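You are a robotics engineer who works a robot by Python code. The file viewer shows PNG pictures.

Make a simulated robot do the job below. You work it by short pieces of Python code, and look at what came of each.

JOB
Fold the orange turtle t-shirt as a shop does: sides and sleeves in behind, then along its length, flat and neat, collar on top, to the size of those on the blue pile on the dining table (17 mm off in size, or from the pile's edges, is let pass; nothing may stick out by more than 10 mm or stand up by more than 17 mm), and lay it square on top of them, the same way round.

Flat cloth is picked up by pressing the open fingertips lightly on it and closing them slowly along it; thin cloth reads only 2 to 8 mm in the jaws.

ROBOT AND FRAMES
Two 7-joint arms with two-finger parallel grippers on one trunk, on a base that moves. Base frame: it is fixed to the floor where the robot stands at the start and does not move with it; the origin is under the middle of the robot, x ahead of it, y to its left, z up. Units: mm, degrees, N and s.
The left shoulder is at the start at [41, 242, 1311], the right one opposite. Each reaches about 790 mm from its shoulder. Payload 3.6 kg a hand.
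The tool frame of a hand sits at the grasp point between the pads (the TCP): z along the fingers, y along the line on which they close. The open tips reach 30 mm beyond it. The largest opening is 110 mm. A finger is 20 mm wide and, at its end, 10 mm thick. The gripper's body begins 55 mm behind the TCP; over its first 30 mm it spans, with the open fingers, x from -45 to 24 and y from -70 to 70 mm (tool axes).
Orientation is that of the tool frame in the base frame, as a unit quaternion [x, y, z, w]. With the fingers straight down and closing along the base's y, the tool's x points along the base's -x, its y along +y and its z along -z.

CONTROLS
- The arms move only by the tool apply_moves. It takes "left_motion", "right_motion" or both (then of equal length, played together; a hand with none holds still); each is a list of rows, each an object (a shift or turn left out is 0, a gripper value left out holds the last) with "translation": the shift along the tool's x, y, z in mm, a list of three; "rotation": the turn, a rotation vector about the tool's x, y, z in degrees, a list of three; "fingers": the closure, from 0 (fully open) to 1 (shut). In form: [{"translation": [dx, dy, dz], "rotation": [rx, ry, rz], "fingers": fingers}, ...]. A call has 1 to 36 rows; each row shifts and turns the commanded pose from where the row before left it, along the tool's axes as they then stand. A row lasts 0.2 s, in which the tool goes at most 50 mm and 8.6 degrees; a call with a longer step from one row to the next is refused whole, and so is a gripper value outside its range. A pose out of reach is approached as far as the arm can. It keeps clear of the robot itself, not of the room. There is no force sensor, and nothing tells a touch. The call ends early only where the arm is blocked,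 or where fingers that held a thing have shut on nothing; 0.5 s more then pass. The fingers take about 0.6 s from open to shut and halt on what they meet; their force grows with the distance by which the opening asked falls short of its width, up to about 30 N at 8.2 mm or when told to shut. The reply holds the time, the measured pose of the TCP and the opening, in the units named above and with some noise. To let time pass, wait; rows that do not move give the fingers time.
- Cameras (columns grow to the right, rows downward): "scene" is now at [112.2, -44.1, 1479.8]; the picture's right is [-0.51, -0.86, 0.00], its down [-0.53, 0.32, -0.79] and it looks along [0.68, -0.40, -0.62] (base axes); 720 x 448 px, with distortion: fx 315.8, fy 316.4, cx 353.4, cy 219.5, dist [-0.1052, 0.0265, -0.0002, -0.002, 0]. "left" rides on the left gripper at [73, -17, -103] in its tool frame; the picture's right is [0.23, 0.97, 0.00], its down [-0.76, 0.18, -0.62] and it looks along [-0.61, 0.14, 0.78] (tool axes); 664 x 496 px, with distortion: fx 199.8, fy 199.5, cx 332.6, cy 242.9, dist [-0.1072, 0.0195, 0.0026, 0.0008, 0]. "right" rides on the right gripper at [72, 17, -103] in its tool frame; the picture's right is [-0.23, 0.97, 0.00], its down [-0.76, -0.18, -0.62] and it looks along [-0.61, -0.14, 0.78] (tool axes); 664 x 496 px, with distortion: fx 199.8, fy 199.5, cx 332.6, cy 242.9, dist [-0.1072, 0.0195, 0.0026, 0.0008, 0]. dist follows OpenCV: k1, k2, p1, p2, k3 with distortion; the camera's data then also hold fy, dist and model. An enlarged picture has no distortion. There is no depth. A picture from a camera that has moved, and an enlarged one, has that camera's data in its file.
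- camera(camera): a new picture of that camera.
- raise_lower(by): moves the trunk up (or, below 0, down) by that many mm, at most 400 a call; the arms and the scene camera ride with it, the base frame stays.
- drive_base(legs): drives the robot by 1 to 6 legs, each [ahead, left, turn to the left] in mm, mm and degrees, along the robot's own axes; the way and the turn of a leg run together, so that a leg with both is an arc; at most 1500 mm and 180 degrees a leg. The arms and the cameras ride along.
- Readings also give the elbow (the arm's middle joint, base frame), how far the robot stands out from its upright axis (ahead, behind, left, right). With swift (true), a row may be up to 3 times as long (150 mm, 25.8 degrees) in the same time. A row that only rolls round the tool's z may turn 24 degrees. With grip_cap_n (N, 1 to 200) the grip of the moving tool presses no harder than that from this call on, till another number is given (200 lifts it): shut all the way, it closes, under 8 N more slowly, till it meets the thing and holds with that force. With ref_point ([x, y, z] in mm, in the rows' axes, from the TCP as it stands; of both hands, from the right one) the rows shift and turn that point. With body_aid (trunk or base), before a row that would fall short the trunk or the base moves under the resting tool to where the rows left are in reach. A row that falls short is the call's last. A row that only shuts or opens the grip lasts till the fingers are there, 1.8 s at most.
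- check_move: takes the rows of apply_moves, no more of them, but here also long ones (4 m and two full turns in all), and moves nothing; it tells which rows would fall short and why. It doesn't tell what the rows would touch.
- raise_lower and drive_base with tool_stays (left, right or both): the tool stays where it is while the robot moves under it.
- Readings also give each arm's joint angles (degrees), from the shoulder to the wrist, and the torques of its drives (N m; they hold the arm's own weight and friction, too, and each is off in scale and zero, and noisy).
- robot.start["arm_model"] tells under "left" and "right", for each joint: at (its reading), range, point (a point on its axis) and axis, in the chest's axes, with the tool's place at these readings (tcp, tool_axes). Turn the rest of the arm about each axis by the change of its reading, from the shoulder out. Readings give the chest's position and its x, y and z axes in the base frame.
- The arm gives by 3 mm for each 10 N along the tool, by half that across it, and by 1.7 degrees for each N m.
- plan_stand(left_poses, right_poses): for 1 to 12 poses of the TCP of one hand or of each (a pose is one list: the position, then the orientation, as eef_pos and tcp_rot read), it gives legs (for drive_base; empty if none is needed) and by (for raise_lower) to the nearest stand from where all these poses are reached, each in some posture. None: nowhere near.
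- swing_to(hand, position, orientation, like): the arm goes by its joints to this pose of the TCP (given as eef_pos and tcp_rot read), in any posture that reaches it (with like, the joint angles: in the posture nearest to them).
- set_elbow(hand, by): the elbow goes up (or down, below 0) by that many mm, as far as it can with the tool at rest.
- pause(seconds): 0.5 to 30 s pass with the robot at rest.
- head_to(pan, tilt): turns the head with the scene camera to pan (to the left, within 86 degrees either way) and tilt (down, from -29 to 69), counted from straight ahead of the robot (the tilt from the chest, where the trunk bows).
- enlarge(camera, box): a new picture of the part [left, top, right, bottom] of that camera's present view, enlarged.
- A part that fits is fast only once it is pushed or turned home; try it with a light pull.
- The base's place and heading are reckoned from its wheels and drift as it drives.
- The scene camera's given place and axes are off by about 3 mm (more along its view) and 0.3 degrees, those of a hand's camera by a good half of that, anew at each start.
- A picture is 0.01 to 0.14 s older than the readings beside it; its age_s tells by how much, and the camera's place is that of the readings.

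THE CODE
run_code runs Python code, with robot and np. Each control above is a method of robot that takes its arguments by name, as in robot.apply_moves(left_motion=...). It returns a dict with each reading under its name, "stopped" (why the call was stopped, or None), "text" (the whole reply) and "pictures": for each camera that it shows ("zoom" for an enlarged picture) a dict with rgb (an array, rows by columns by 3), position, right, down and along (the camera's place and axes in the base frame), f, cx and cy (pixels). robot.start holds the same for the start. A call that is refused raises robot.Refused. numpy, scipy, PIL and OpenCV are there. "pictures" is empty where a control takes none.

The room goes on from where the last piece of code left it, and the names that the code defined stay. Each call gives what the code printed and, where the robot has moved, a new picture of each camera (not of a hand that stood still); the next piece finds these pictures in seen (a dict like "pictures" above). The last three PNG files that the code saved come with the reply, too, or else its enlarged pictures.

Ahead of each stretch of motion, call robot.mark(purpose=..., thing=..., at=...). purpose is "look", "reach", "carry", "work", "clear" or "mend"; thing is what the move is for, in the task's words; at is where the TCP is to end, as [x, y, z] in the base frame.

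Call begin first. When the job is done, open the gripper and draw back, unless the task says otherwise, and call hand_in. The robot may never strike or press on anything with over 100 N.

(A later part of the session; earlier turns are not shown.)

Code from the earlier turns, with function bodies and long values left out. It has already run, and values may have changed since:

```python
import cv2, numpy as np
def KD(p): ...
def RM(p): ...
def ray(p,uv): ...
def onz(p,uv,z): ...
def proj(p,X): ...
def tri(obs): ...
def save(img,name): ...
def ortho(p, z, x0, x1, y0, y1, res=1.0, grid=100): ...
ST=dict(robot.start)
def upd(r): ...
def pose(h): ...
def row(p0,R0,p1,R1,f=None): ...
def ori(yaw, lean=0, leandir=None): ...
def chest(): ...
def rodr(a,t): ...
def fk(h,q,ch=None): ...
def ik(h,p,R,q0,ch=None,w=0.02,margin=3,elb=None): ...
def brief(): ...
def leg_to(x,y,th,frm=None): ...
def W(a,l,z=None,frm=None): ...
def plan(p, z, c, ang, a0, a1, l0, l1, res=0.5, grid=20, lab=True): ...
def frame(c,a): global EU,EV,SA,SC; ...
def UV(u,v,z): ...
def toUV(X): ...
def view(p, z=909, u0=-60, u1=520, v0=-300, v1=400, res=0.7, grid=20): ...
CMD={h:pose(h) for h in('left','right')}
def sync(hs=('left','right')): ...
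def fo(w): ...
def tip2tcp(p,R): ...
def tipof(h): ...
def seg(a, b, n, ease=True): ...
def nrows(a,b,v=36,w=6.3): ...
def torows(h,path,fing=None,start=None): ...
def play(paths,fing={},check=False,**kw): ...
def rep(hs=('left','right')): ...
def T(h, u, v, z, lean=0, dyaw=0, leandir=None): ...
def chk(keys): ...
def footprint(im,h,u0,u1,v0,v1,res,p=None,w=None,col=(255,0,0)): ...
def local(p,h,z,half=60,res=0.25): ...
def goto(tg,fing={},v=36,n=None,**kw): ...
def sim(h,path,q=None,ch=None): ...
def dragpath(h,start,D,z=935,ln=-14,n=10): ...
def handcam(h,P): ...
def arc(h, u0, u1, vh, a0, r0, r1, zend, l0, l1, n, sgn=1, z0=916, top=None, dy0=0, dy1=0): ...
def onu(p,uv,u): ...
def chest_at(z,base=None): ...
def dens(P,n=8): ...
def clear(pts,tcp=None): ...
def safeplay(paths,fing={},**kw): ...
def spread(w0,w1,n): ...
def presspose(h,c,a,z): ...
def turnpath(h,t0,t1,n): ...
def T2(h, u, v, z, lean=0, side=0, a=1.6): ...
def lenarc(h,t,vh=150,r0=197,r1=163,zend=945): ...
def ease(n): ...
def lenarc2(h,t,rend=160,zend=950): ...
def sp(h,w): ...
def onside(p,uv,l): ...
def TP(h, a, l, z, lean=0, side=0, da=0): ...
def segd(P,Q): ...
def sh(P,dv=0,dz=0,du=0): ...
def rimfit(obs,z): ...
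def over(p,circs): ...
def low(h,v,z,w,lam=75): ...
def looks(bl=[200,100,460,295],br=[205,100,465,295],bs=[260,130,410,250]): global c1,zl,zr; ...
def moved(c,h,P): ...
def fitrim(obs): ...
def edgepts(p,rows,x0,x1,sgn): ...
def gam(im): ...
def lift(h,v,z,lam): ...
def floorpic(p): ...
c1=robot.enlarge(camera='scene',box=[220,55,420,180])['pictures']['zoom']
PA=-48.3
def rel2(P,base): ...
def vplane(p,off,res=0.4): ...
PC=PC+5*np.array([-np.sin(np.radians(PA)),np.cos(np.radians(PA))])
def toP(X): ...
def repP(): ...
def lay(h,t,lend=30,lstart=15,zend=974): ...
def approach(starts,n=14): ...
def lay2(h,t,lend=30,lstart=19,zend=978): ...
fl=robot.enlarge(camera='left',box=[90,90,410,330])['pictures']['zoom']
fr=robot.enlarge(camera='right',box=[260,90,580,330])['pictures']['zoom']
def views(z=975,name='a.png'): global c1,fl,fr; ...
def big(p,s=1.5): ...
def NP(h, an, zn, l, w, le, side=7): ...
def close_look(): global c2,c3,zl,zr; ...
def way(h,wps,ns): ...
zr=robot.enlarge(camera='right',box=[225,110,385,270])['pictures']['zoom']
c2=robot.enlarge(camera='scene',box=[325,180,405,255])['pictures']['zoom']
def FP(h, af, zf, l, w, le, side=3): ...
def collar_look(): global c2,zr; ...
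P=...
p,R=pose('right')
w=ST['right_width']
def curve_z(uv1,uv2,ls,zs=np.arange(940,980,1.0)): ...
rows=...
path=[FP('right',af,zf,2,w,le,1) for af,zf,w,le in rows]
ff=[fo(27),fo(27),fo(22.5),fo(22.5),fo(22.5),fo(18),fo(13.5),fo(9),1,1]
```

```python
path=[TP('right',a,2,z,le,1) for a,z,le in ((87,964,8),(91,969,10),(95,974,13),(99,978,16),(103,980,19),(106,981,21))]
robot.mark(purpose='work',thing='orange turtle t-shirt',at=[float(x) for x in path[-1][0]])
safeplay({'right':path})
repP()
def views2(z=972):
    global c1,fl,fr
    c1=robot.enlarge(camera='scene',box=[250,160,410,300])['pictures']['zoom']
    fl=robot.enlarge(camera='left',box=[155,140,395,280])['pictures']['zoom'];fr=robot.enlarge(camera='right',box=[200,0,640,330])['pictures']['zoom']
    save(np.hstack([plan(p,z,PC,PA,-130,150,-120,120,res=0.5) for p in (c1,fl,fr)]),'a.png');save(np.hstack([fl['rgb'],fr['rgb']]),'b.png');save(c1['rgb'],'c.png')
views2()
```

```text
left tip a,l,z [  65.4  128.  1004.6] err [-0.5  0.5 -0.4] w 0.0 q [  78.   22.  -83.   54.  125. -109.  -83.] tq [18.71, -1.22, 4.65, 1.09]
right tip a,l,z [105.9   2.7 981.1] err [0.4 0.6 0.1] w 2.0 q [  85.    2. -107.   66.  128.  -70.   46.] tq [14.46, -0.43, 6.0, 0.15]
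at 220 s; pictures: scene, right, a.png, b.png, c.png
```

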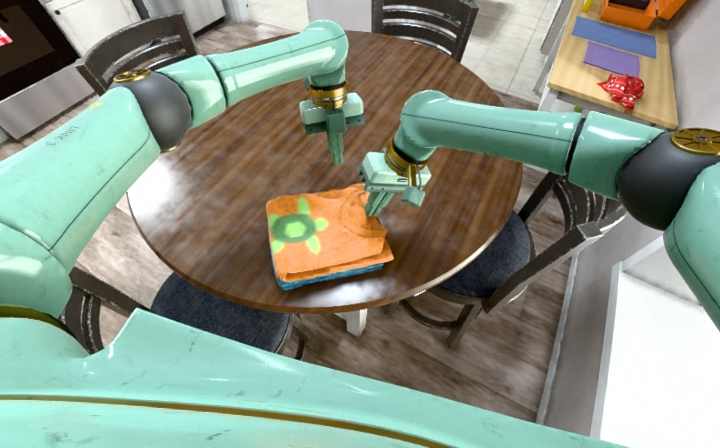

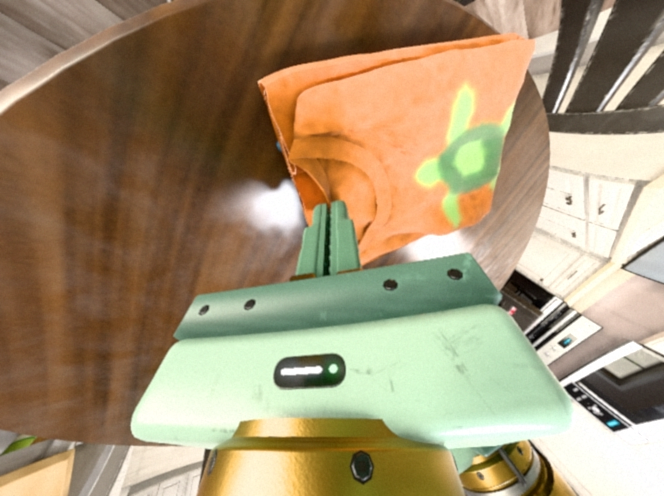

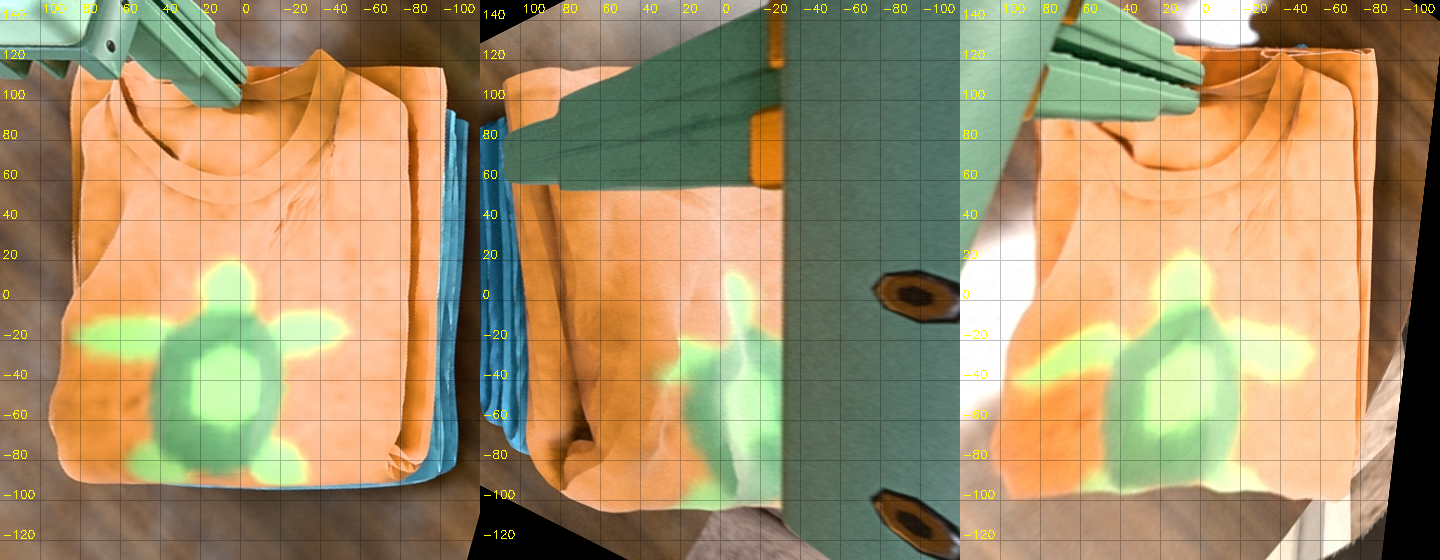

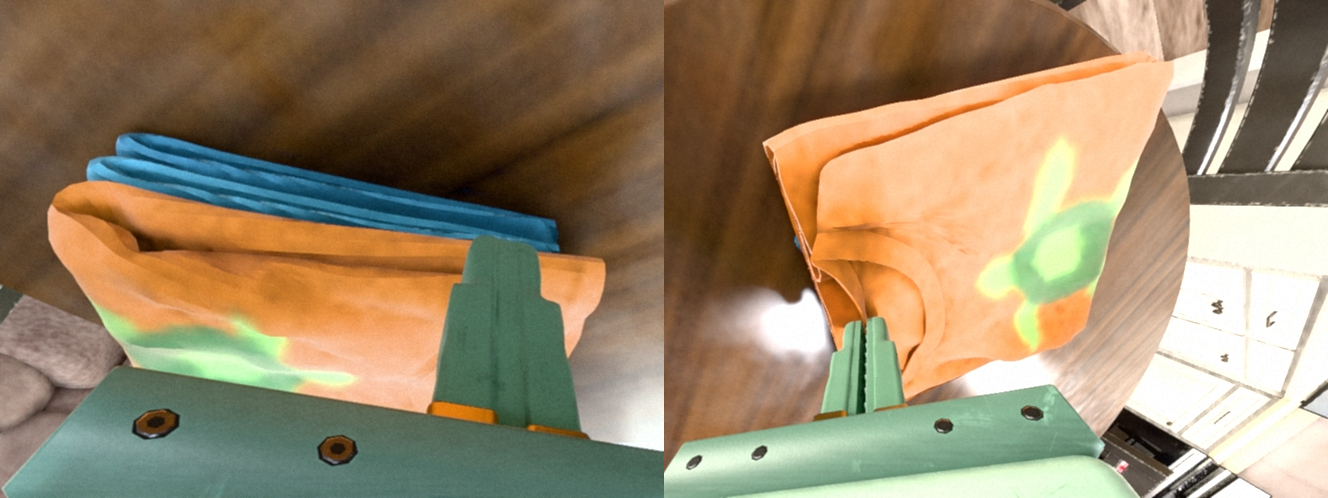

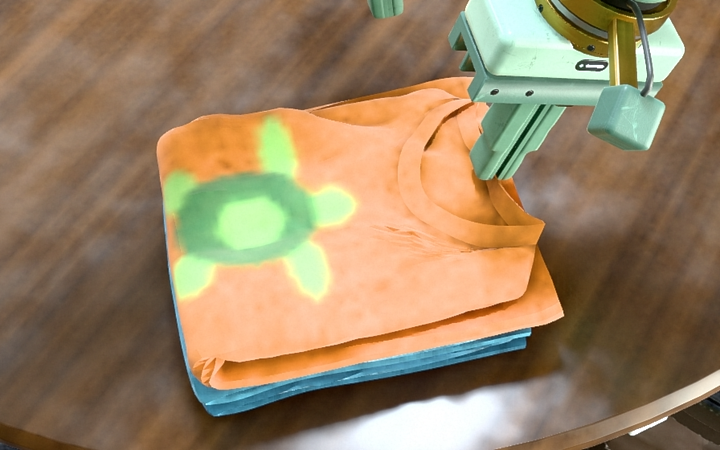

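```python
path=[TP('right',a,l,z,le,1) for a,l,z,le in ((109,1.5,980,23),(111.5,1,976.5,25),(113,0.5,972,26))]
safeplay({'right':path})
repP();views2()
```

```text
left tip a,l,z [  65.6  127.8 1004.7] err [-0.5  0.2 -0.3] w 0.0 q [  78.   22.  -83.   54.  125. -109.  -83.] tq [18.55, -1.21, 4.71, 0.86]
right tip a,l,z [112.7   0.6 972.2] err [-0.1  0.2  0.1] w 2.0 q [  81.    5. -104.   64.  130.  -70.   39.] tq [14.71, -0.39, 5.72, 0.23]
at 221 s; pictures: scene, right, a.png, b.png, c.png
```

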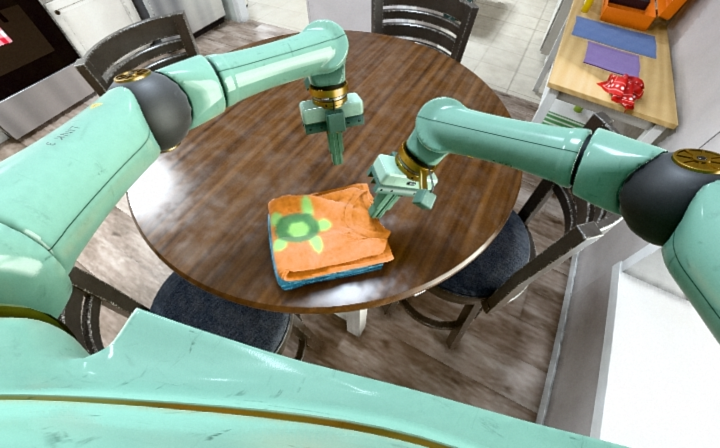

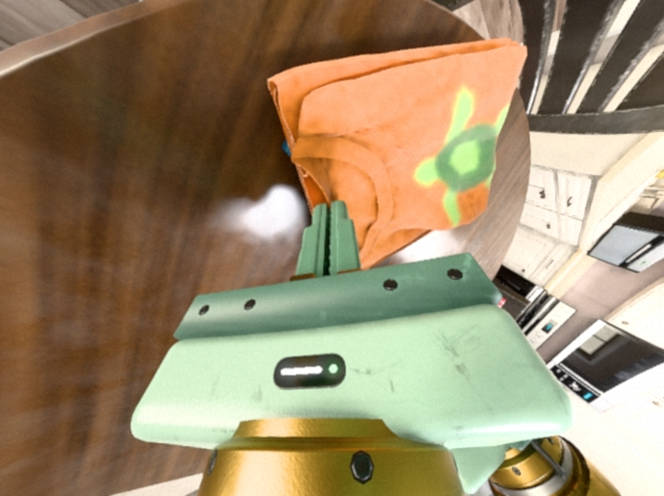

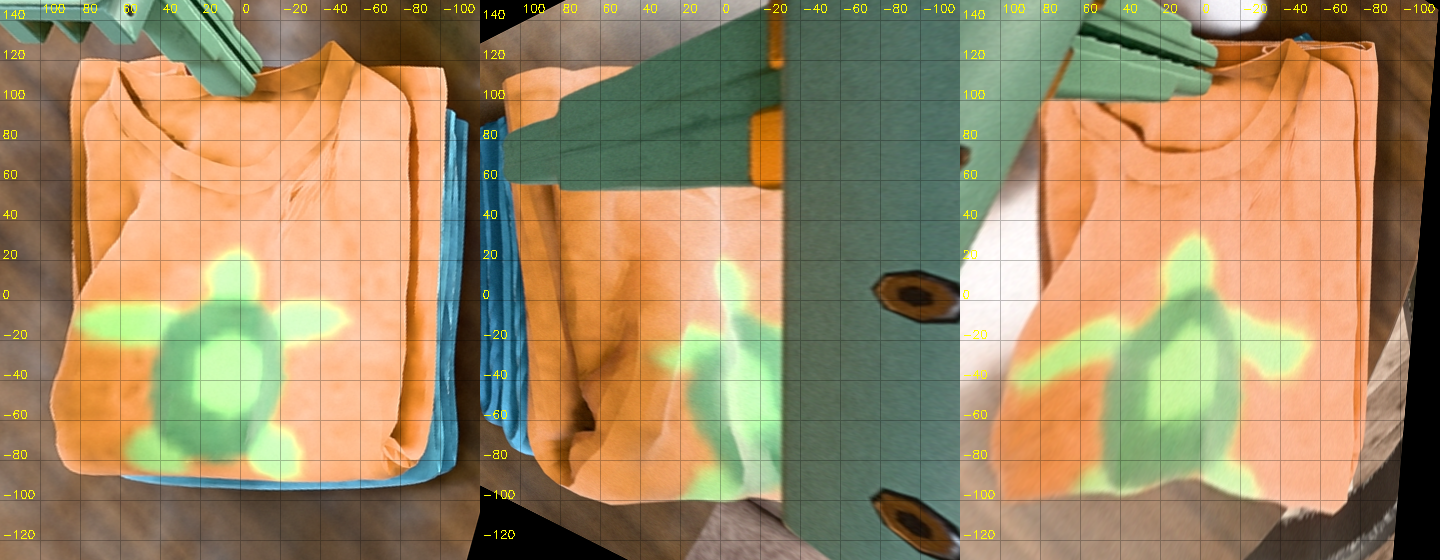

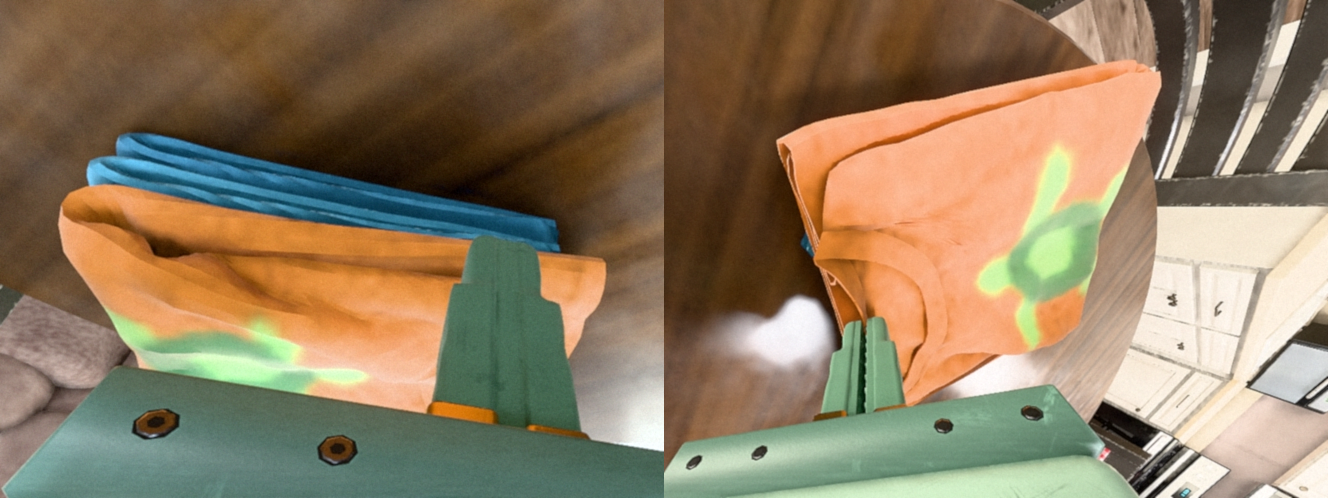

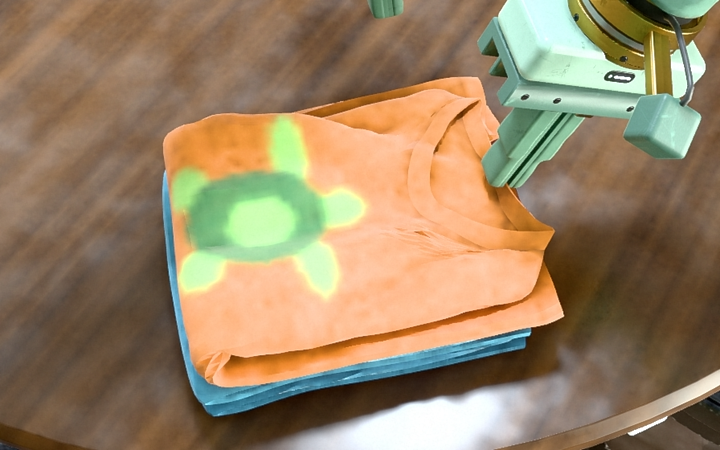

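```python
zl=robot.enlarge(camera='left',box=[165,170,285,262])['pictures']['zoom'];c3=robot.enlarge(camera='scene',box=[258,180,348,240])['pictures']['zoom']
zr=robot.enlarge(camera='right',box=[380,30,540,250])['pictures']['zoom']
save(big(zl),'a.png');save(big(c3),'b.png');save(big(zr),'c.png')
for k,o in {'Lflip':[(c1,(283,116)),(fl,(262,323))],'Lflip r':[(fr,(369,348)),(fl,(262,323))],'head':[(c1,(364,206)),(fl,(365,376))],'head r':[(fr,(313,276)),(fl,(365,376))],'Rflip':[(c1,(326,296)),(fr,(396,147))]}.items():
    X,e=tri(o);print(k,toP(X)[0].round(1),e)
```

```text
Lflip [-12.4  62.9 996.4] [2.5, 2.5]
Lflip r [-10.9  66.7 995. ] [4.6, 4.6]
head [ 22.4   0.  973.4] [2.3, 2.3]
head r [ 23.7   0.7 969.8] [4.9, 4.9]
Rflip [-10.5 -56.8 981.6] [1.5, 1.5]
at 224 s; pictures: a.png, b.png, c.png
```

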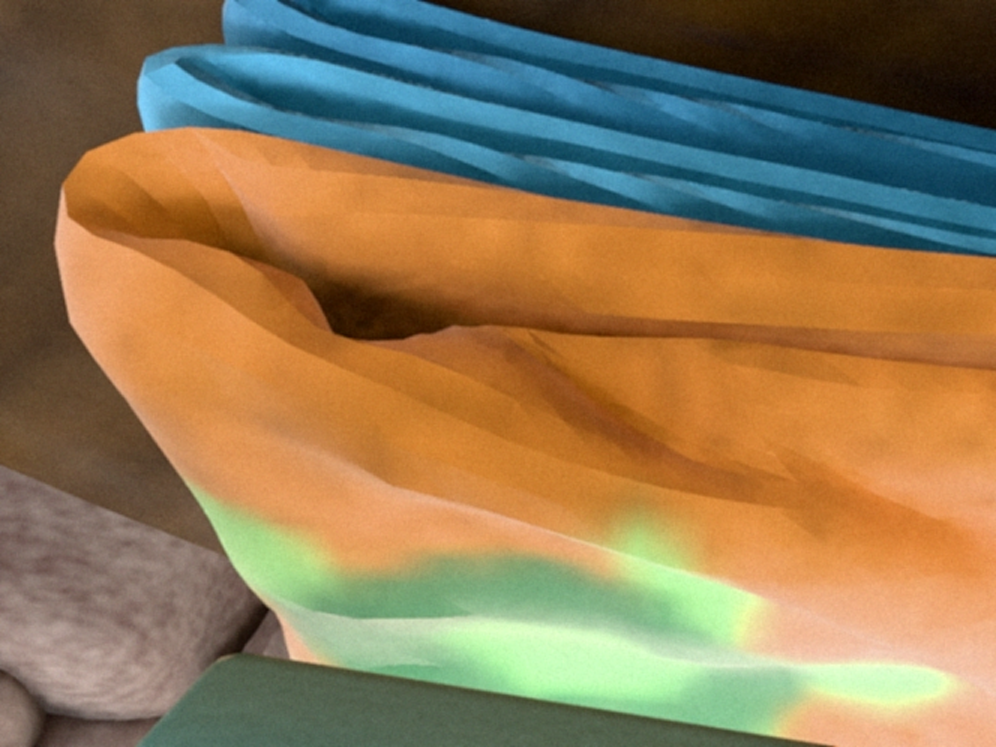

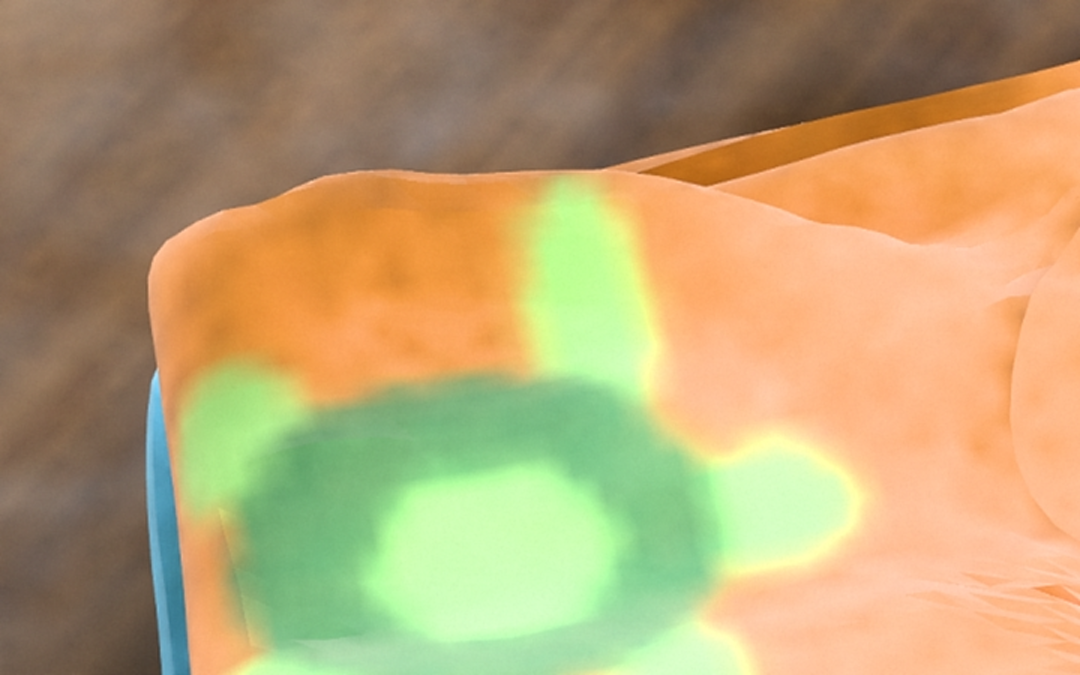

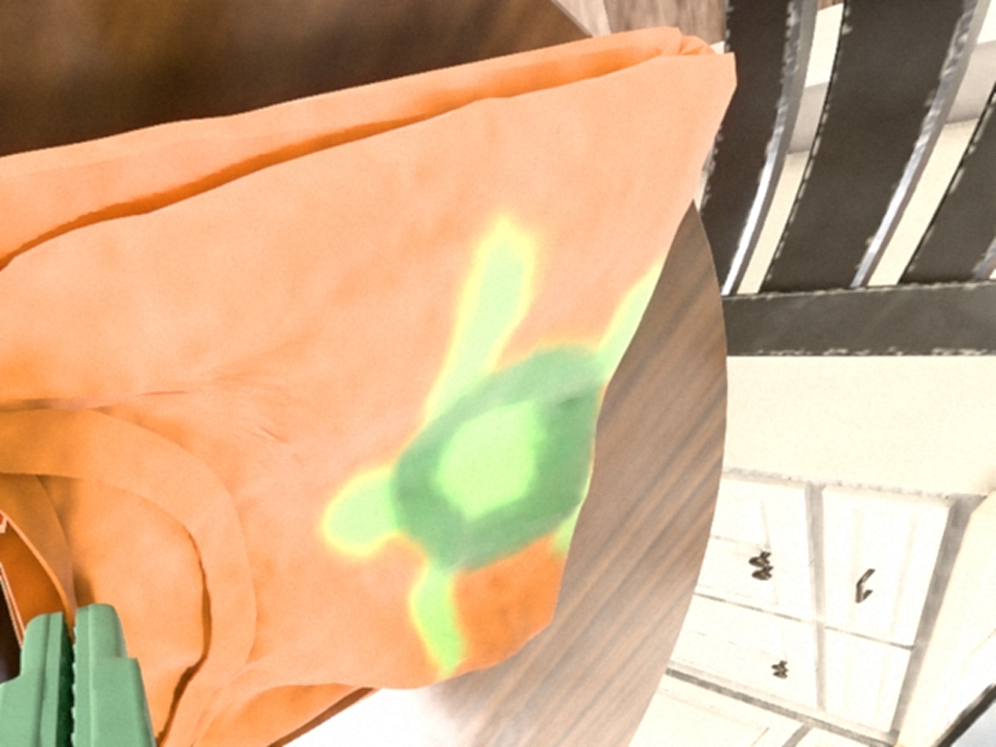

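```python
path=way('left',[TP('left',35,115,1018,0,12),TP('left',-25,75,1024,0,7),TP('left',-46,58,1014,0,4),TP('left',-46,58,998,0,3),TP('left',-45,62,982,0,3),TP('left',-44,66,968,0,3)],[1,2,1,1,2,2])
robot.mark(purpose='work',thing='orange turtle t-shirt',at=[float(x) for x in path[-1][0]])
safeplay({'left':path},{'left':[fo(15),fo(36)]+[fo(36)]*(len(path)-2)})
repP()
def views3(z=975):
    global c1,fl,fr
    c1=robot.enlarge(camera='scene',box=[250,160,410,300])['pictures']['zoom']
    fl=robot.enlarge(camera='left',box=[220,90,560,345])['pictures']['zoom'];fr=robot.enlarge(camera='right',box=[200,0,640,330])['pictures']['zoom']
    save(np.hstack([plan(p,z,PC,PA,-130,150,-120,120,res=0.5) for p in (c1,fl,fr)]),'a.png');save(np.hstack([fl['rgb'],fr['rgb']]),'b.png');save(c1['rgb'],'c.png')
views3()
```

```text
left tip a,l,z [-44.7  66.1 968.4] err [-0.4  0.6  0.4] w 36.0 q [ 71.  48. -88. 101. 105. -95. -67.] tq [12.71, 0.34, 5.56, 1.12]
right tip a,l,z [112.4   0.8 972.1] err [-0.2  0.6  0. ] w 2.0 q [  81.    5. -104.   64.  130.  -70.   40.] tq [14.63, -0.47, 5.77, 0.32]
at 226 s; pictures: scene, left, a.png, b.png, c.png
```

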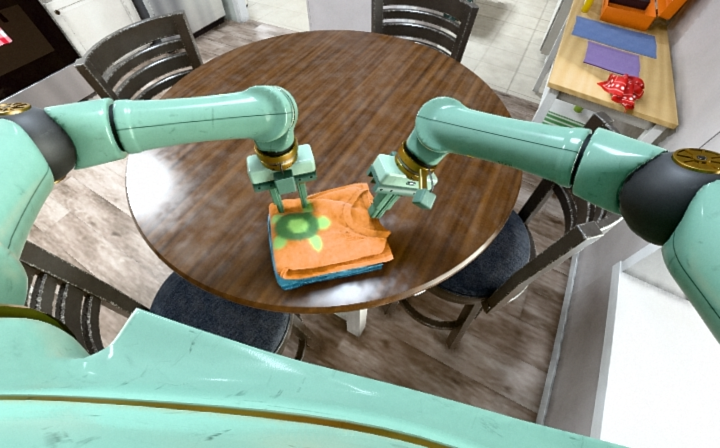

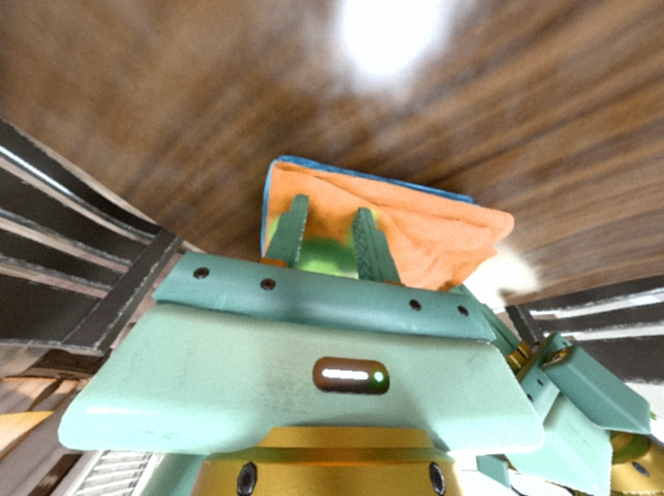

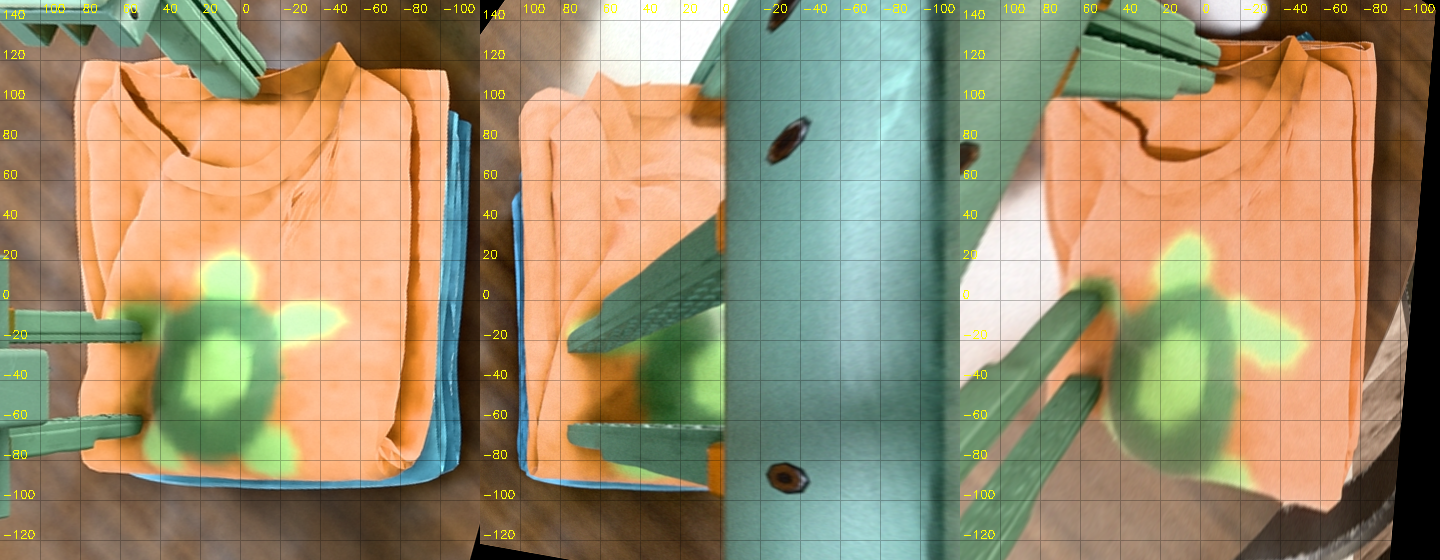

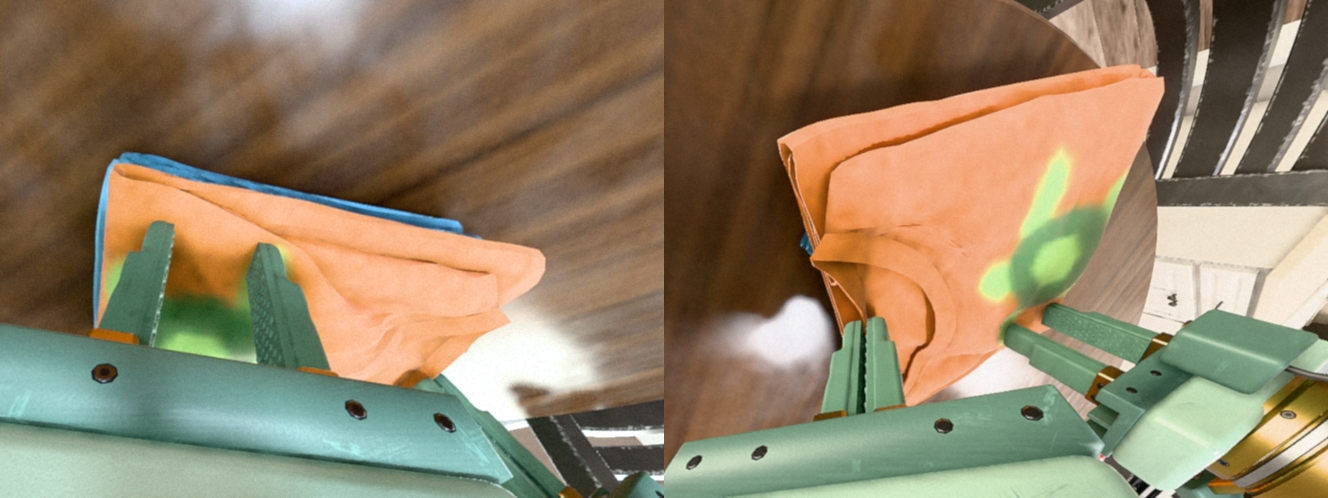

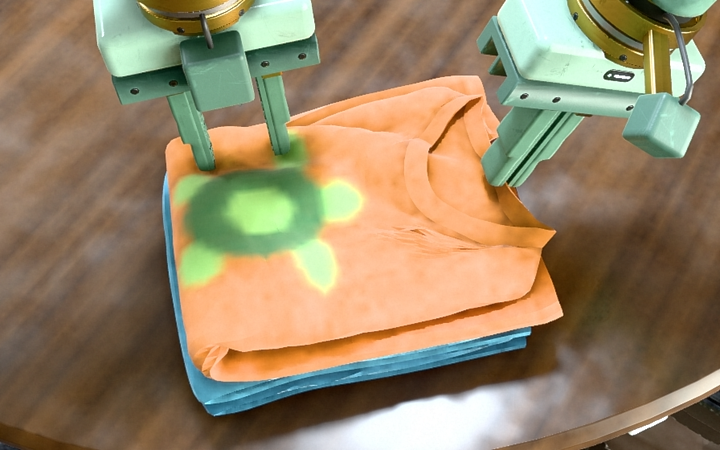

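```python
path=way('left',[TP('left',-44,67,957,0,3)],[3])
safeplay({'left':path})
repP();views3()
```

```text
left tip a,l,z [-44.   67.5 957.6] err [0.3 0.3 0.6] w 36.0 q [ 70.  48. -88. 100. 104. -94. -68.] tq [12.52, 0.15, 5.19, 1.05]
right tip a,l,z [112.4   0.8 972.1] err [-0.2  0.6  0. ] w 2.0 q [  81.    5. -104.   64.  130.  -70.   40.] tq [14.47, -0.73, 5.78, 0.33]
at 227 s; pictures: scene, left, a.png, b.png, c.png
```

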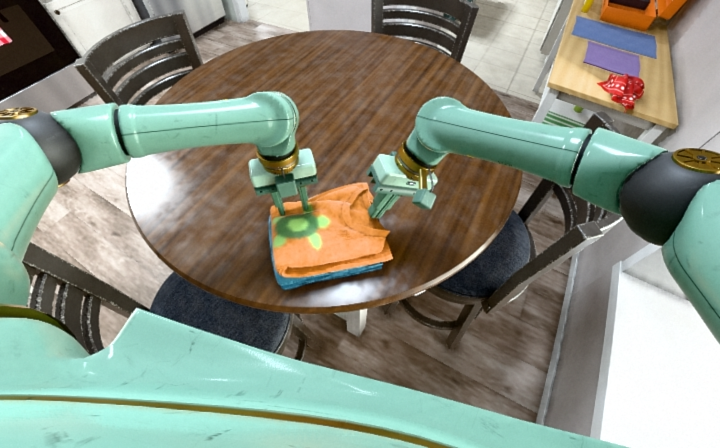

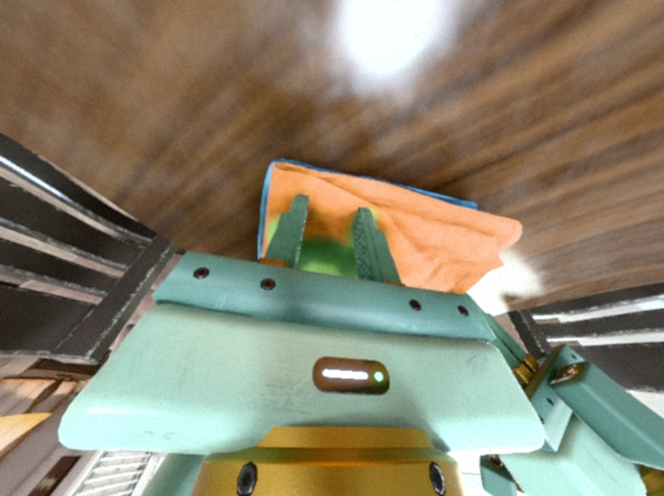

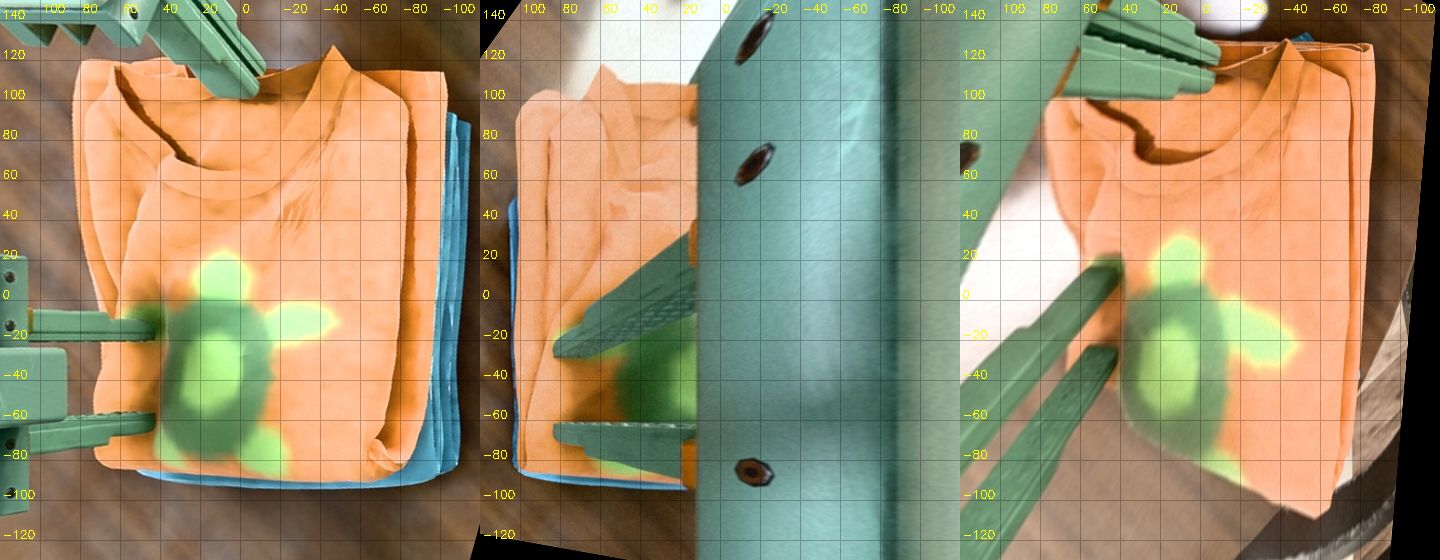

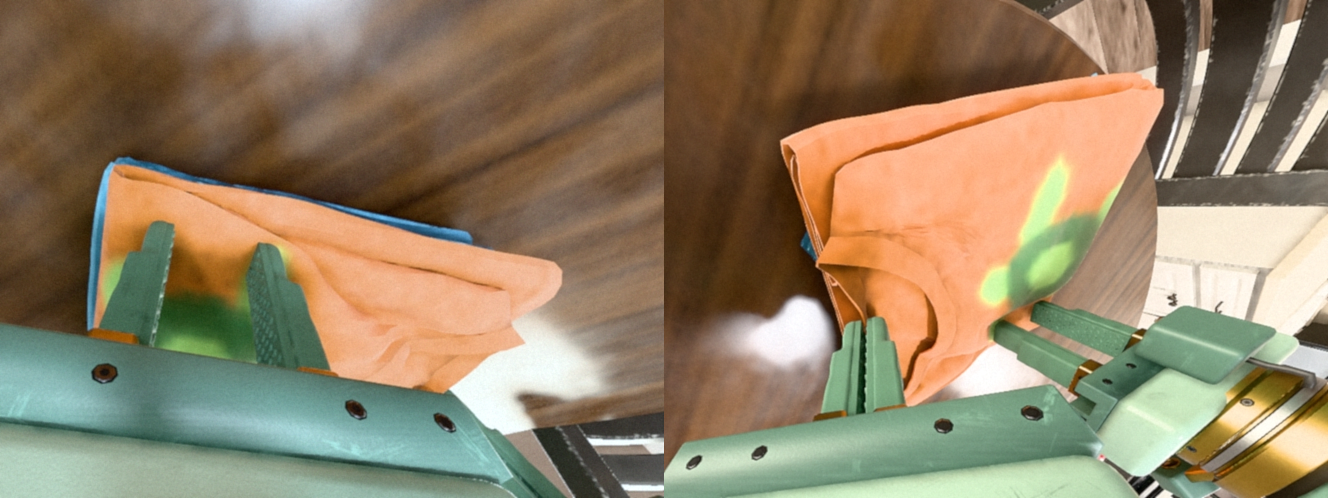

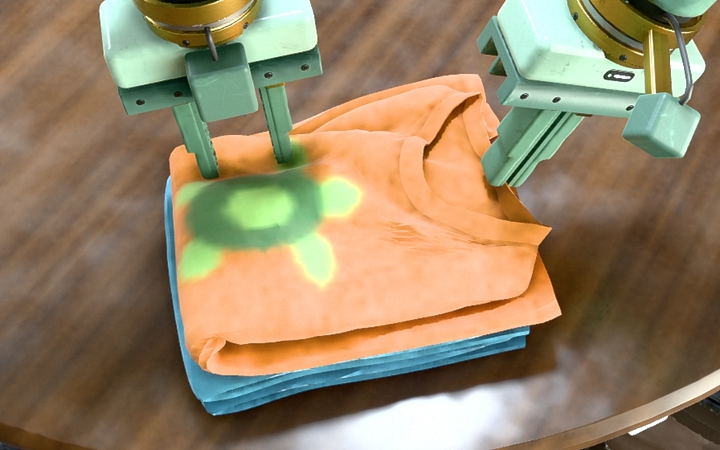

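```python
path=way('left',[TP('left',-44,65,970,0,3),TP('left',-44,63,990,0,4),TP('left',-36,66,1014,0,8),TP('left',20,76,1016,0,18),TP('left',45,76,1005,0,22)],[2,2,1,2,2])
robot.mark(purpose='reach',thing='orange turtle t-shirt',at=[float(x) for x in path[-1][0]])
safeplay({'left':path},{'left':[fo(36)]*5+[fo(20),1,1,1]})
repP()
def views4(z=975):
    global c1,fl,fr
    c1=robot.enlarge(camera='scene',box=[250,160,410,300])['pictures']['zoom']
    fl=robot.enlarge(camera='left',box=[120,90,440,330])['pictures']['zoom'];fr=robot.enlarge(camera='right',box=[200,0,640,330])['pictures']['zoom']
    save(np.hstack([plan(p,z,PC,PA,-130,150,-120,120,res=0.5) for p in (c1,fl,fr)]),'a.png');save(np.hstack([fl['rgb'],fr['rgb']]),'b.png');save(c1['rgb'],'c.png')
views4()
```

```text
left tip a,l,z [  45.    75.5 1005.4] err [-0.3 -0.3  0.4] w 0.0 q [  77.   28.  -85.   67.  134. -109.  -77.] tq [17.35, -0.07, 5.32, 1.15]
right tip a,l,z [112.6   1.  972. ] err [ 0.1  0.6 -0.1] w 2.0 q [  81.    5. -104.   64.  130.  -70.   40.] tq [14.26, -0.7, 5.91, 0.09]
at 230 s; pictures: scene, left, a.png, b.png, c.png
```

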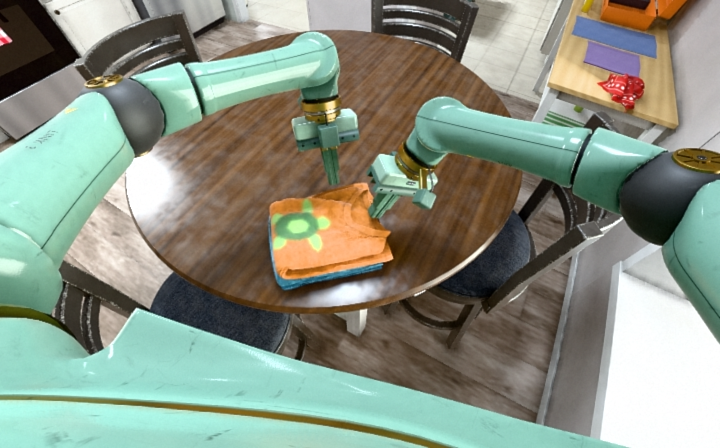

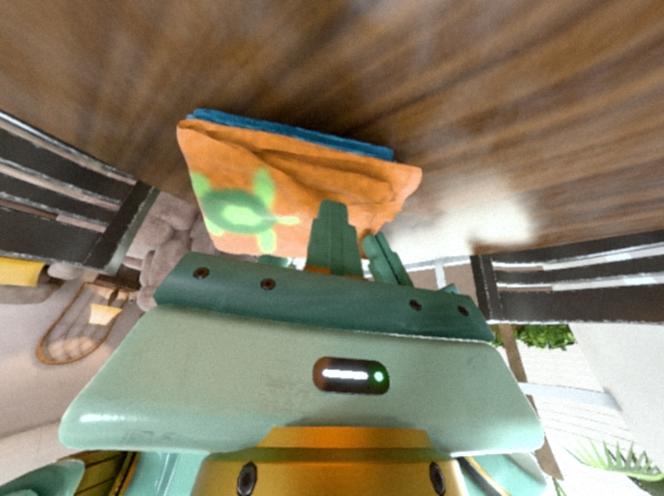

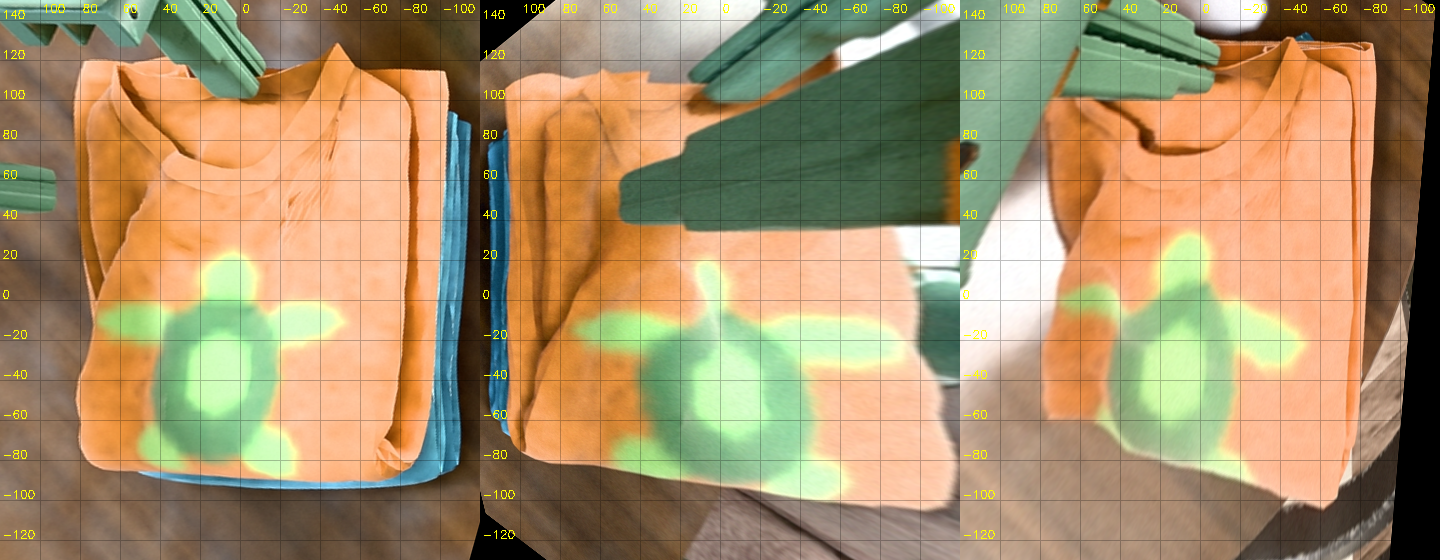

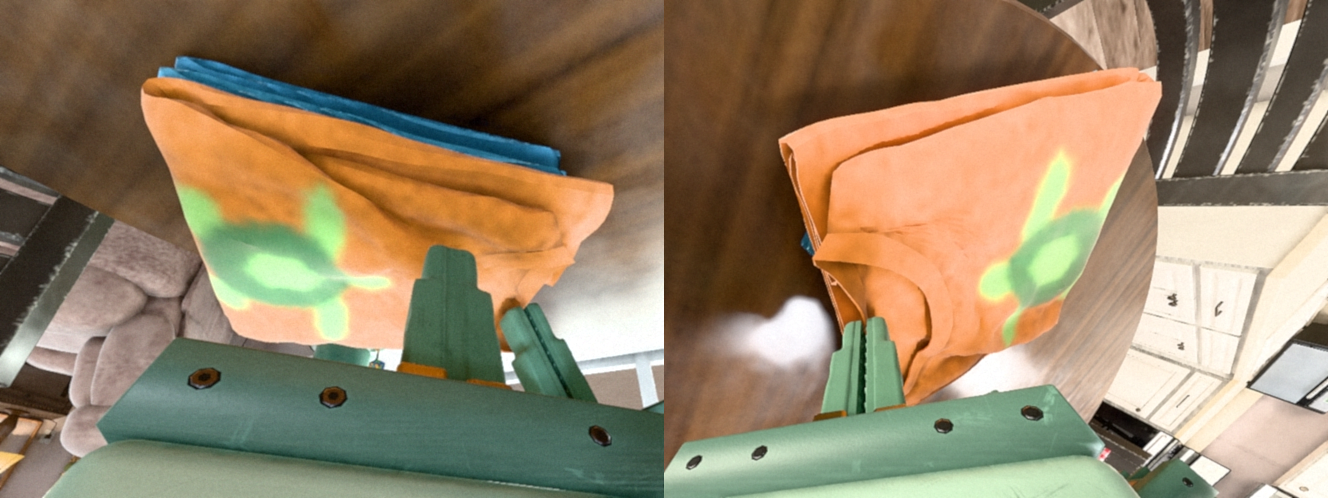

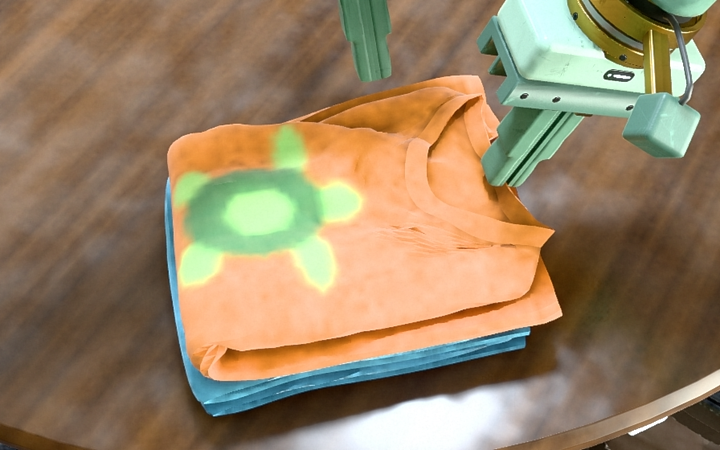

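```python
path=way('left',[TP('left',54,72,985,0,22),TP('left',56,71,970,0,22),TP('left',57,71,962.5,0,22),TP('left',69,73,962,0,22)],[1,1,2,4])
robot.mark(purpose='work',thing='orange turtle t-shirt',at=[float(x) for x in path[-1][0]])
safeplay({'left':path})
repP();views4()
```

```text
left tip a,l,z [ 68.4  73.4 962. ] err [-0.2  0.8 -0. ] w 0.0 q [  73.   22.  -84.   57.  129. -106.  -82.] tq [18.19, -1.34, 4.7, 1.02]
right tip a,l,z [112.7   0.9 972. ] err [ 0.1  0.5 -0.1] w 2.0 q [  81.    5. -104.   64.  130.  -70.   40.] tq [14.61, -0.87, 5.78, 0.24]
at 232 s; pictures: scene, left, a.png, b.png, c.png
```

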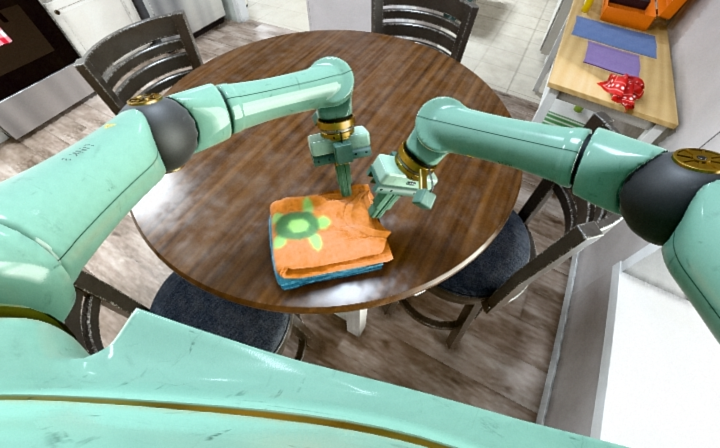

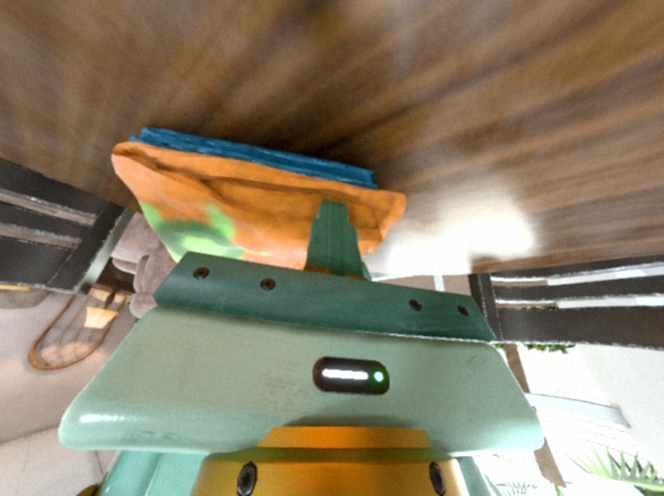

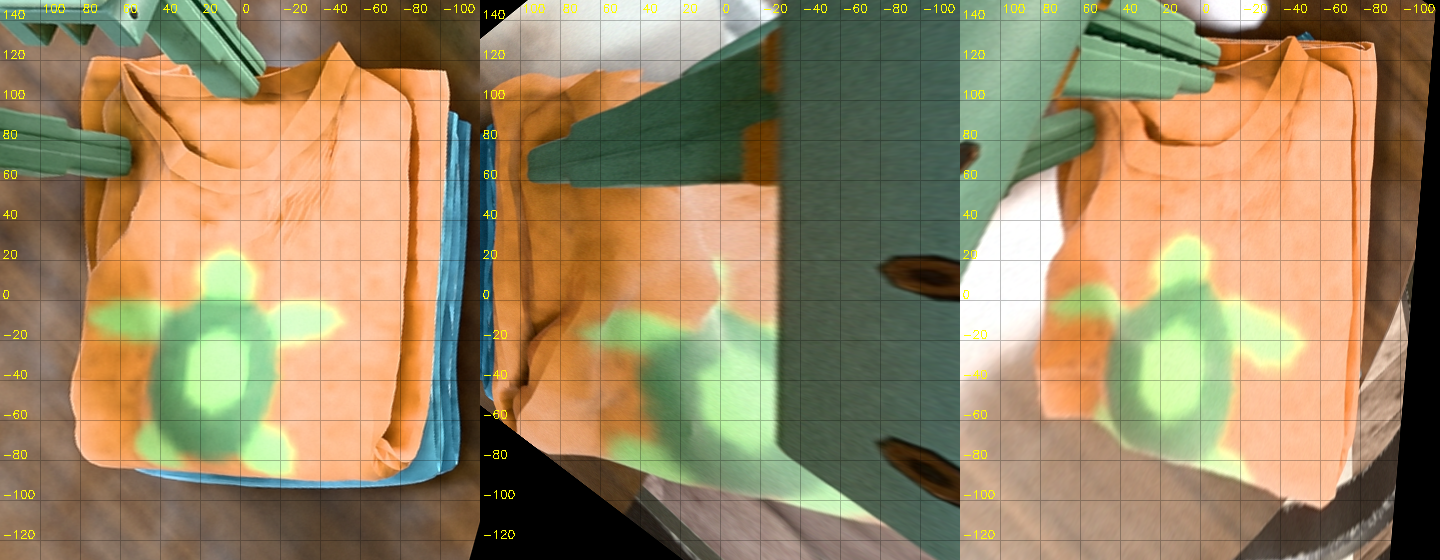

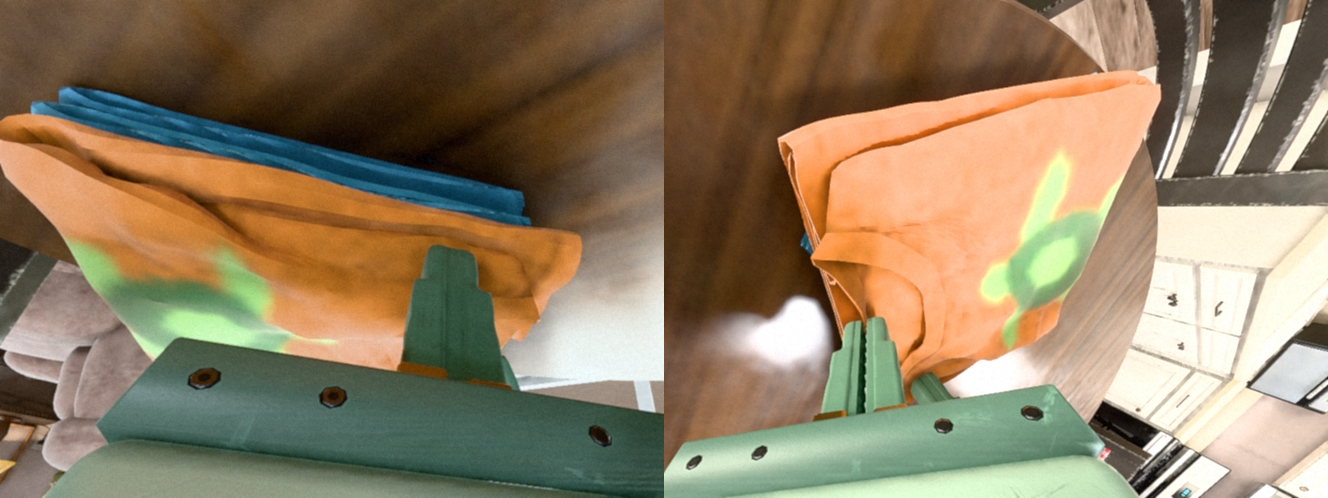

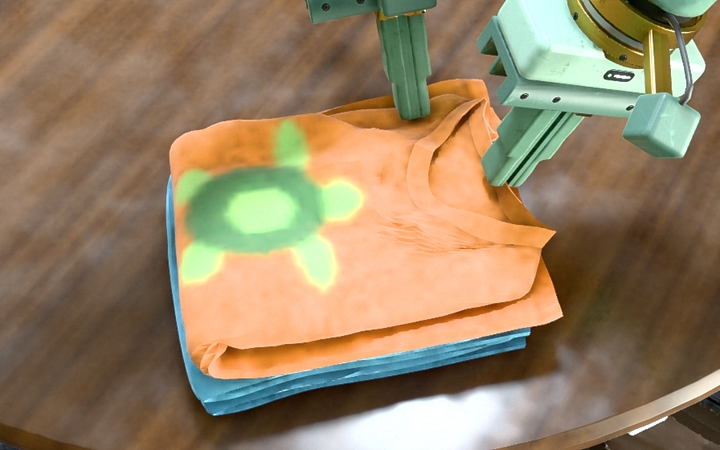

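```python
zl=robot.enlarge(camera='left',box=[105,115,300,260])['pictures']['zoom'];zl2=robot.enlarge(camera='left',box=[270,160,420,272])['pictures']['zoom']
c3=robot.enlarge(camera='scene',box=[262,175,382,250])['pictures']['zoom']
save(big(zl),'a.png');save(big(zl2),'b.png');save(big(c3),'c.png')
```

```text
at 232 s; pictures: a.png, b.png, c.png
```

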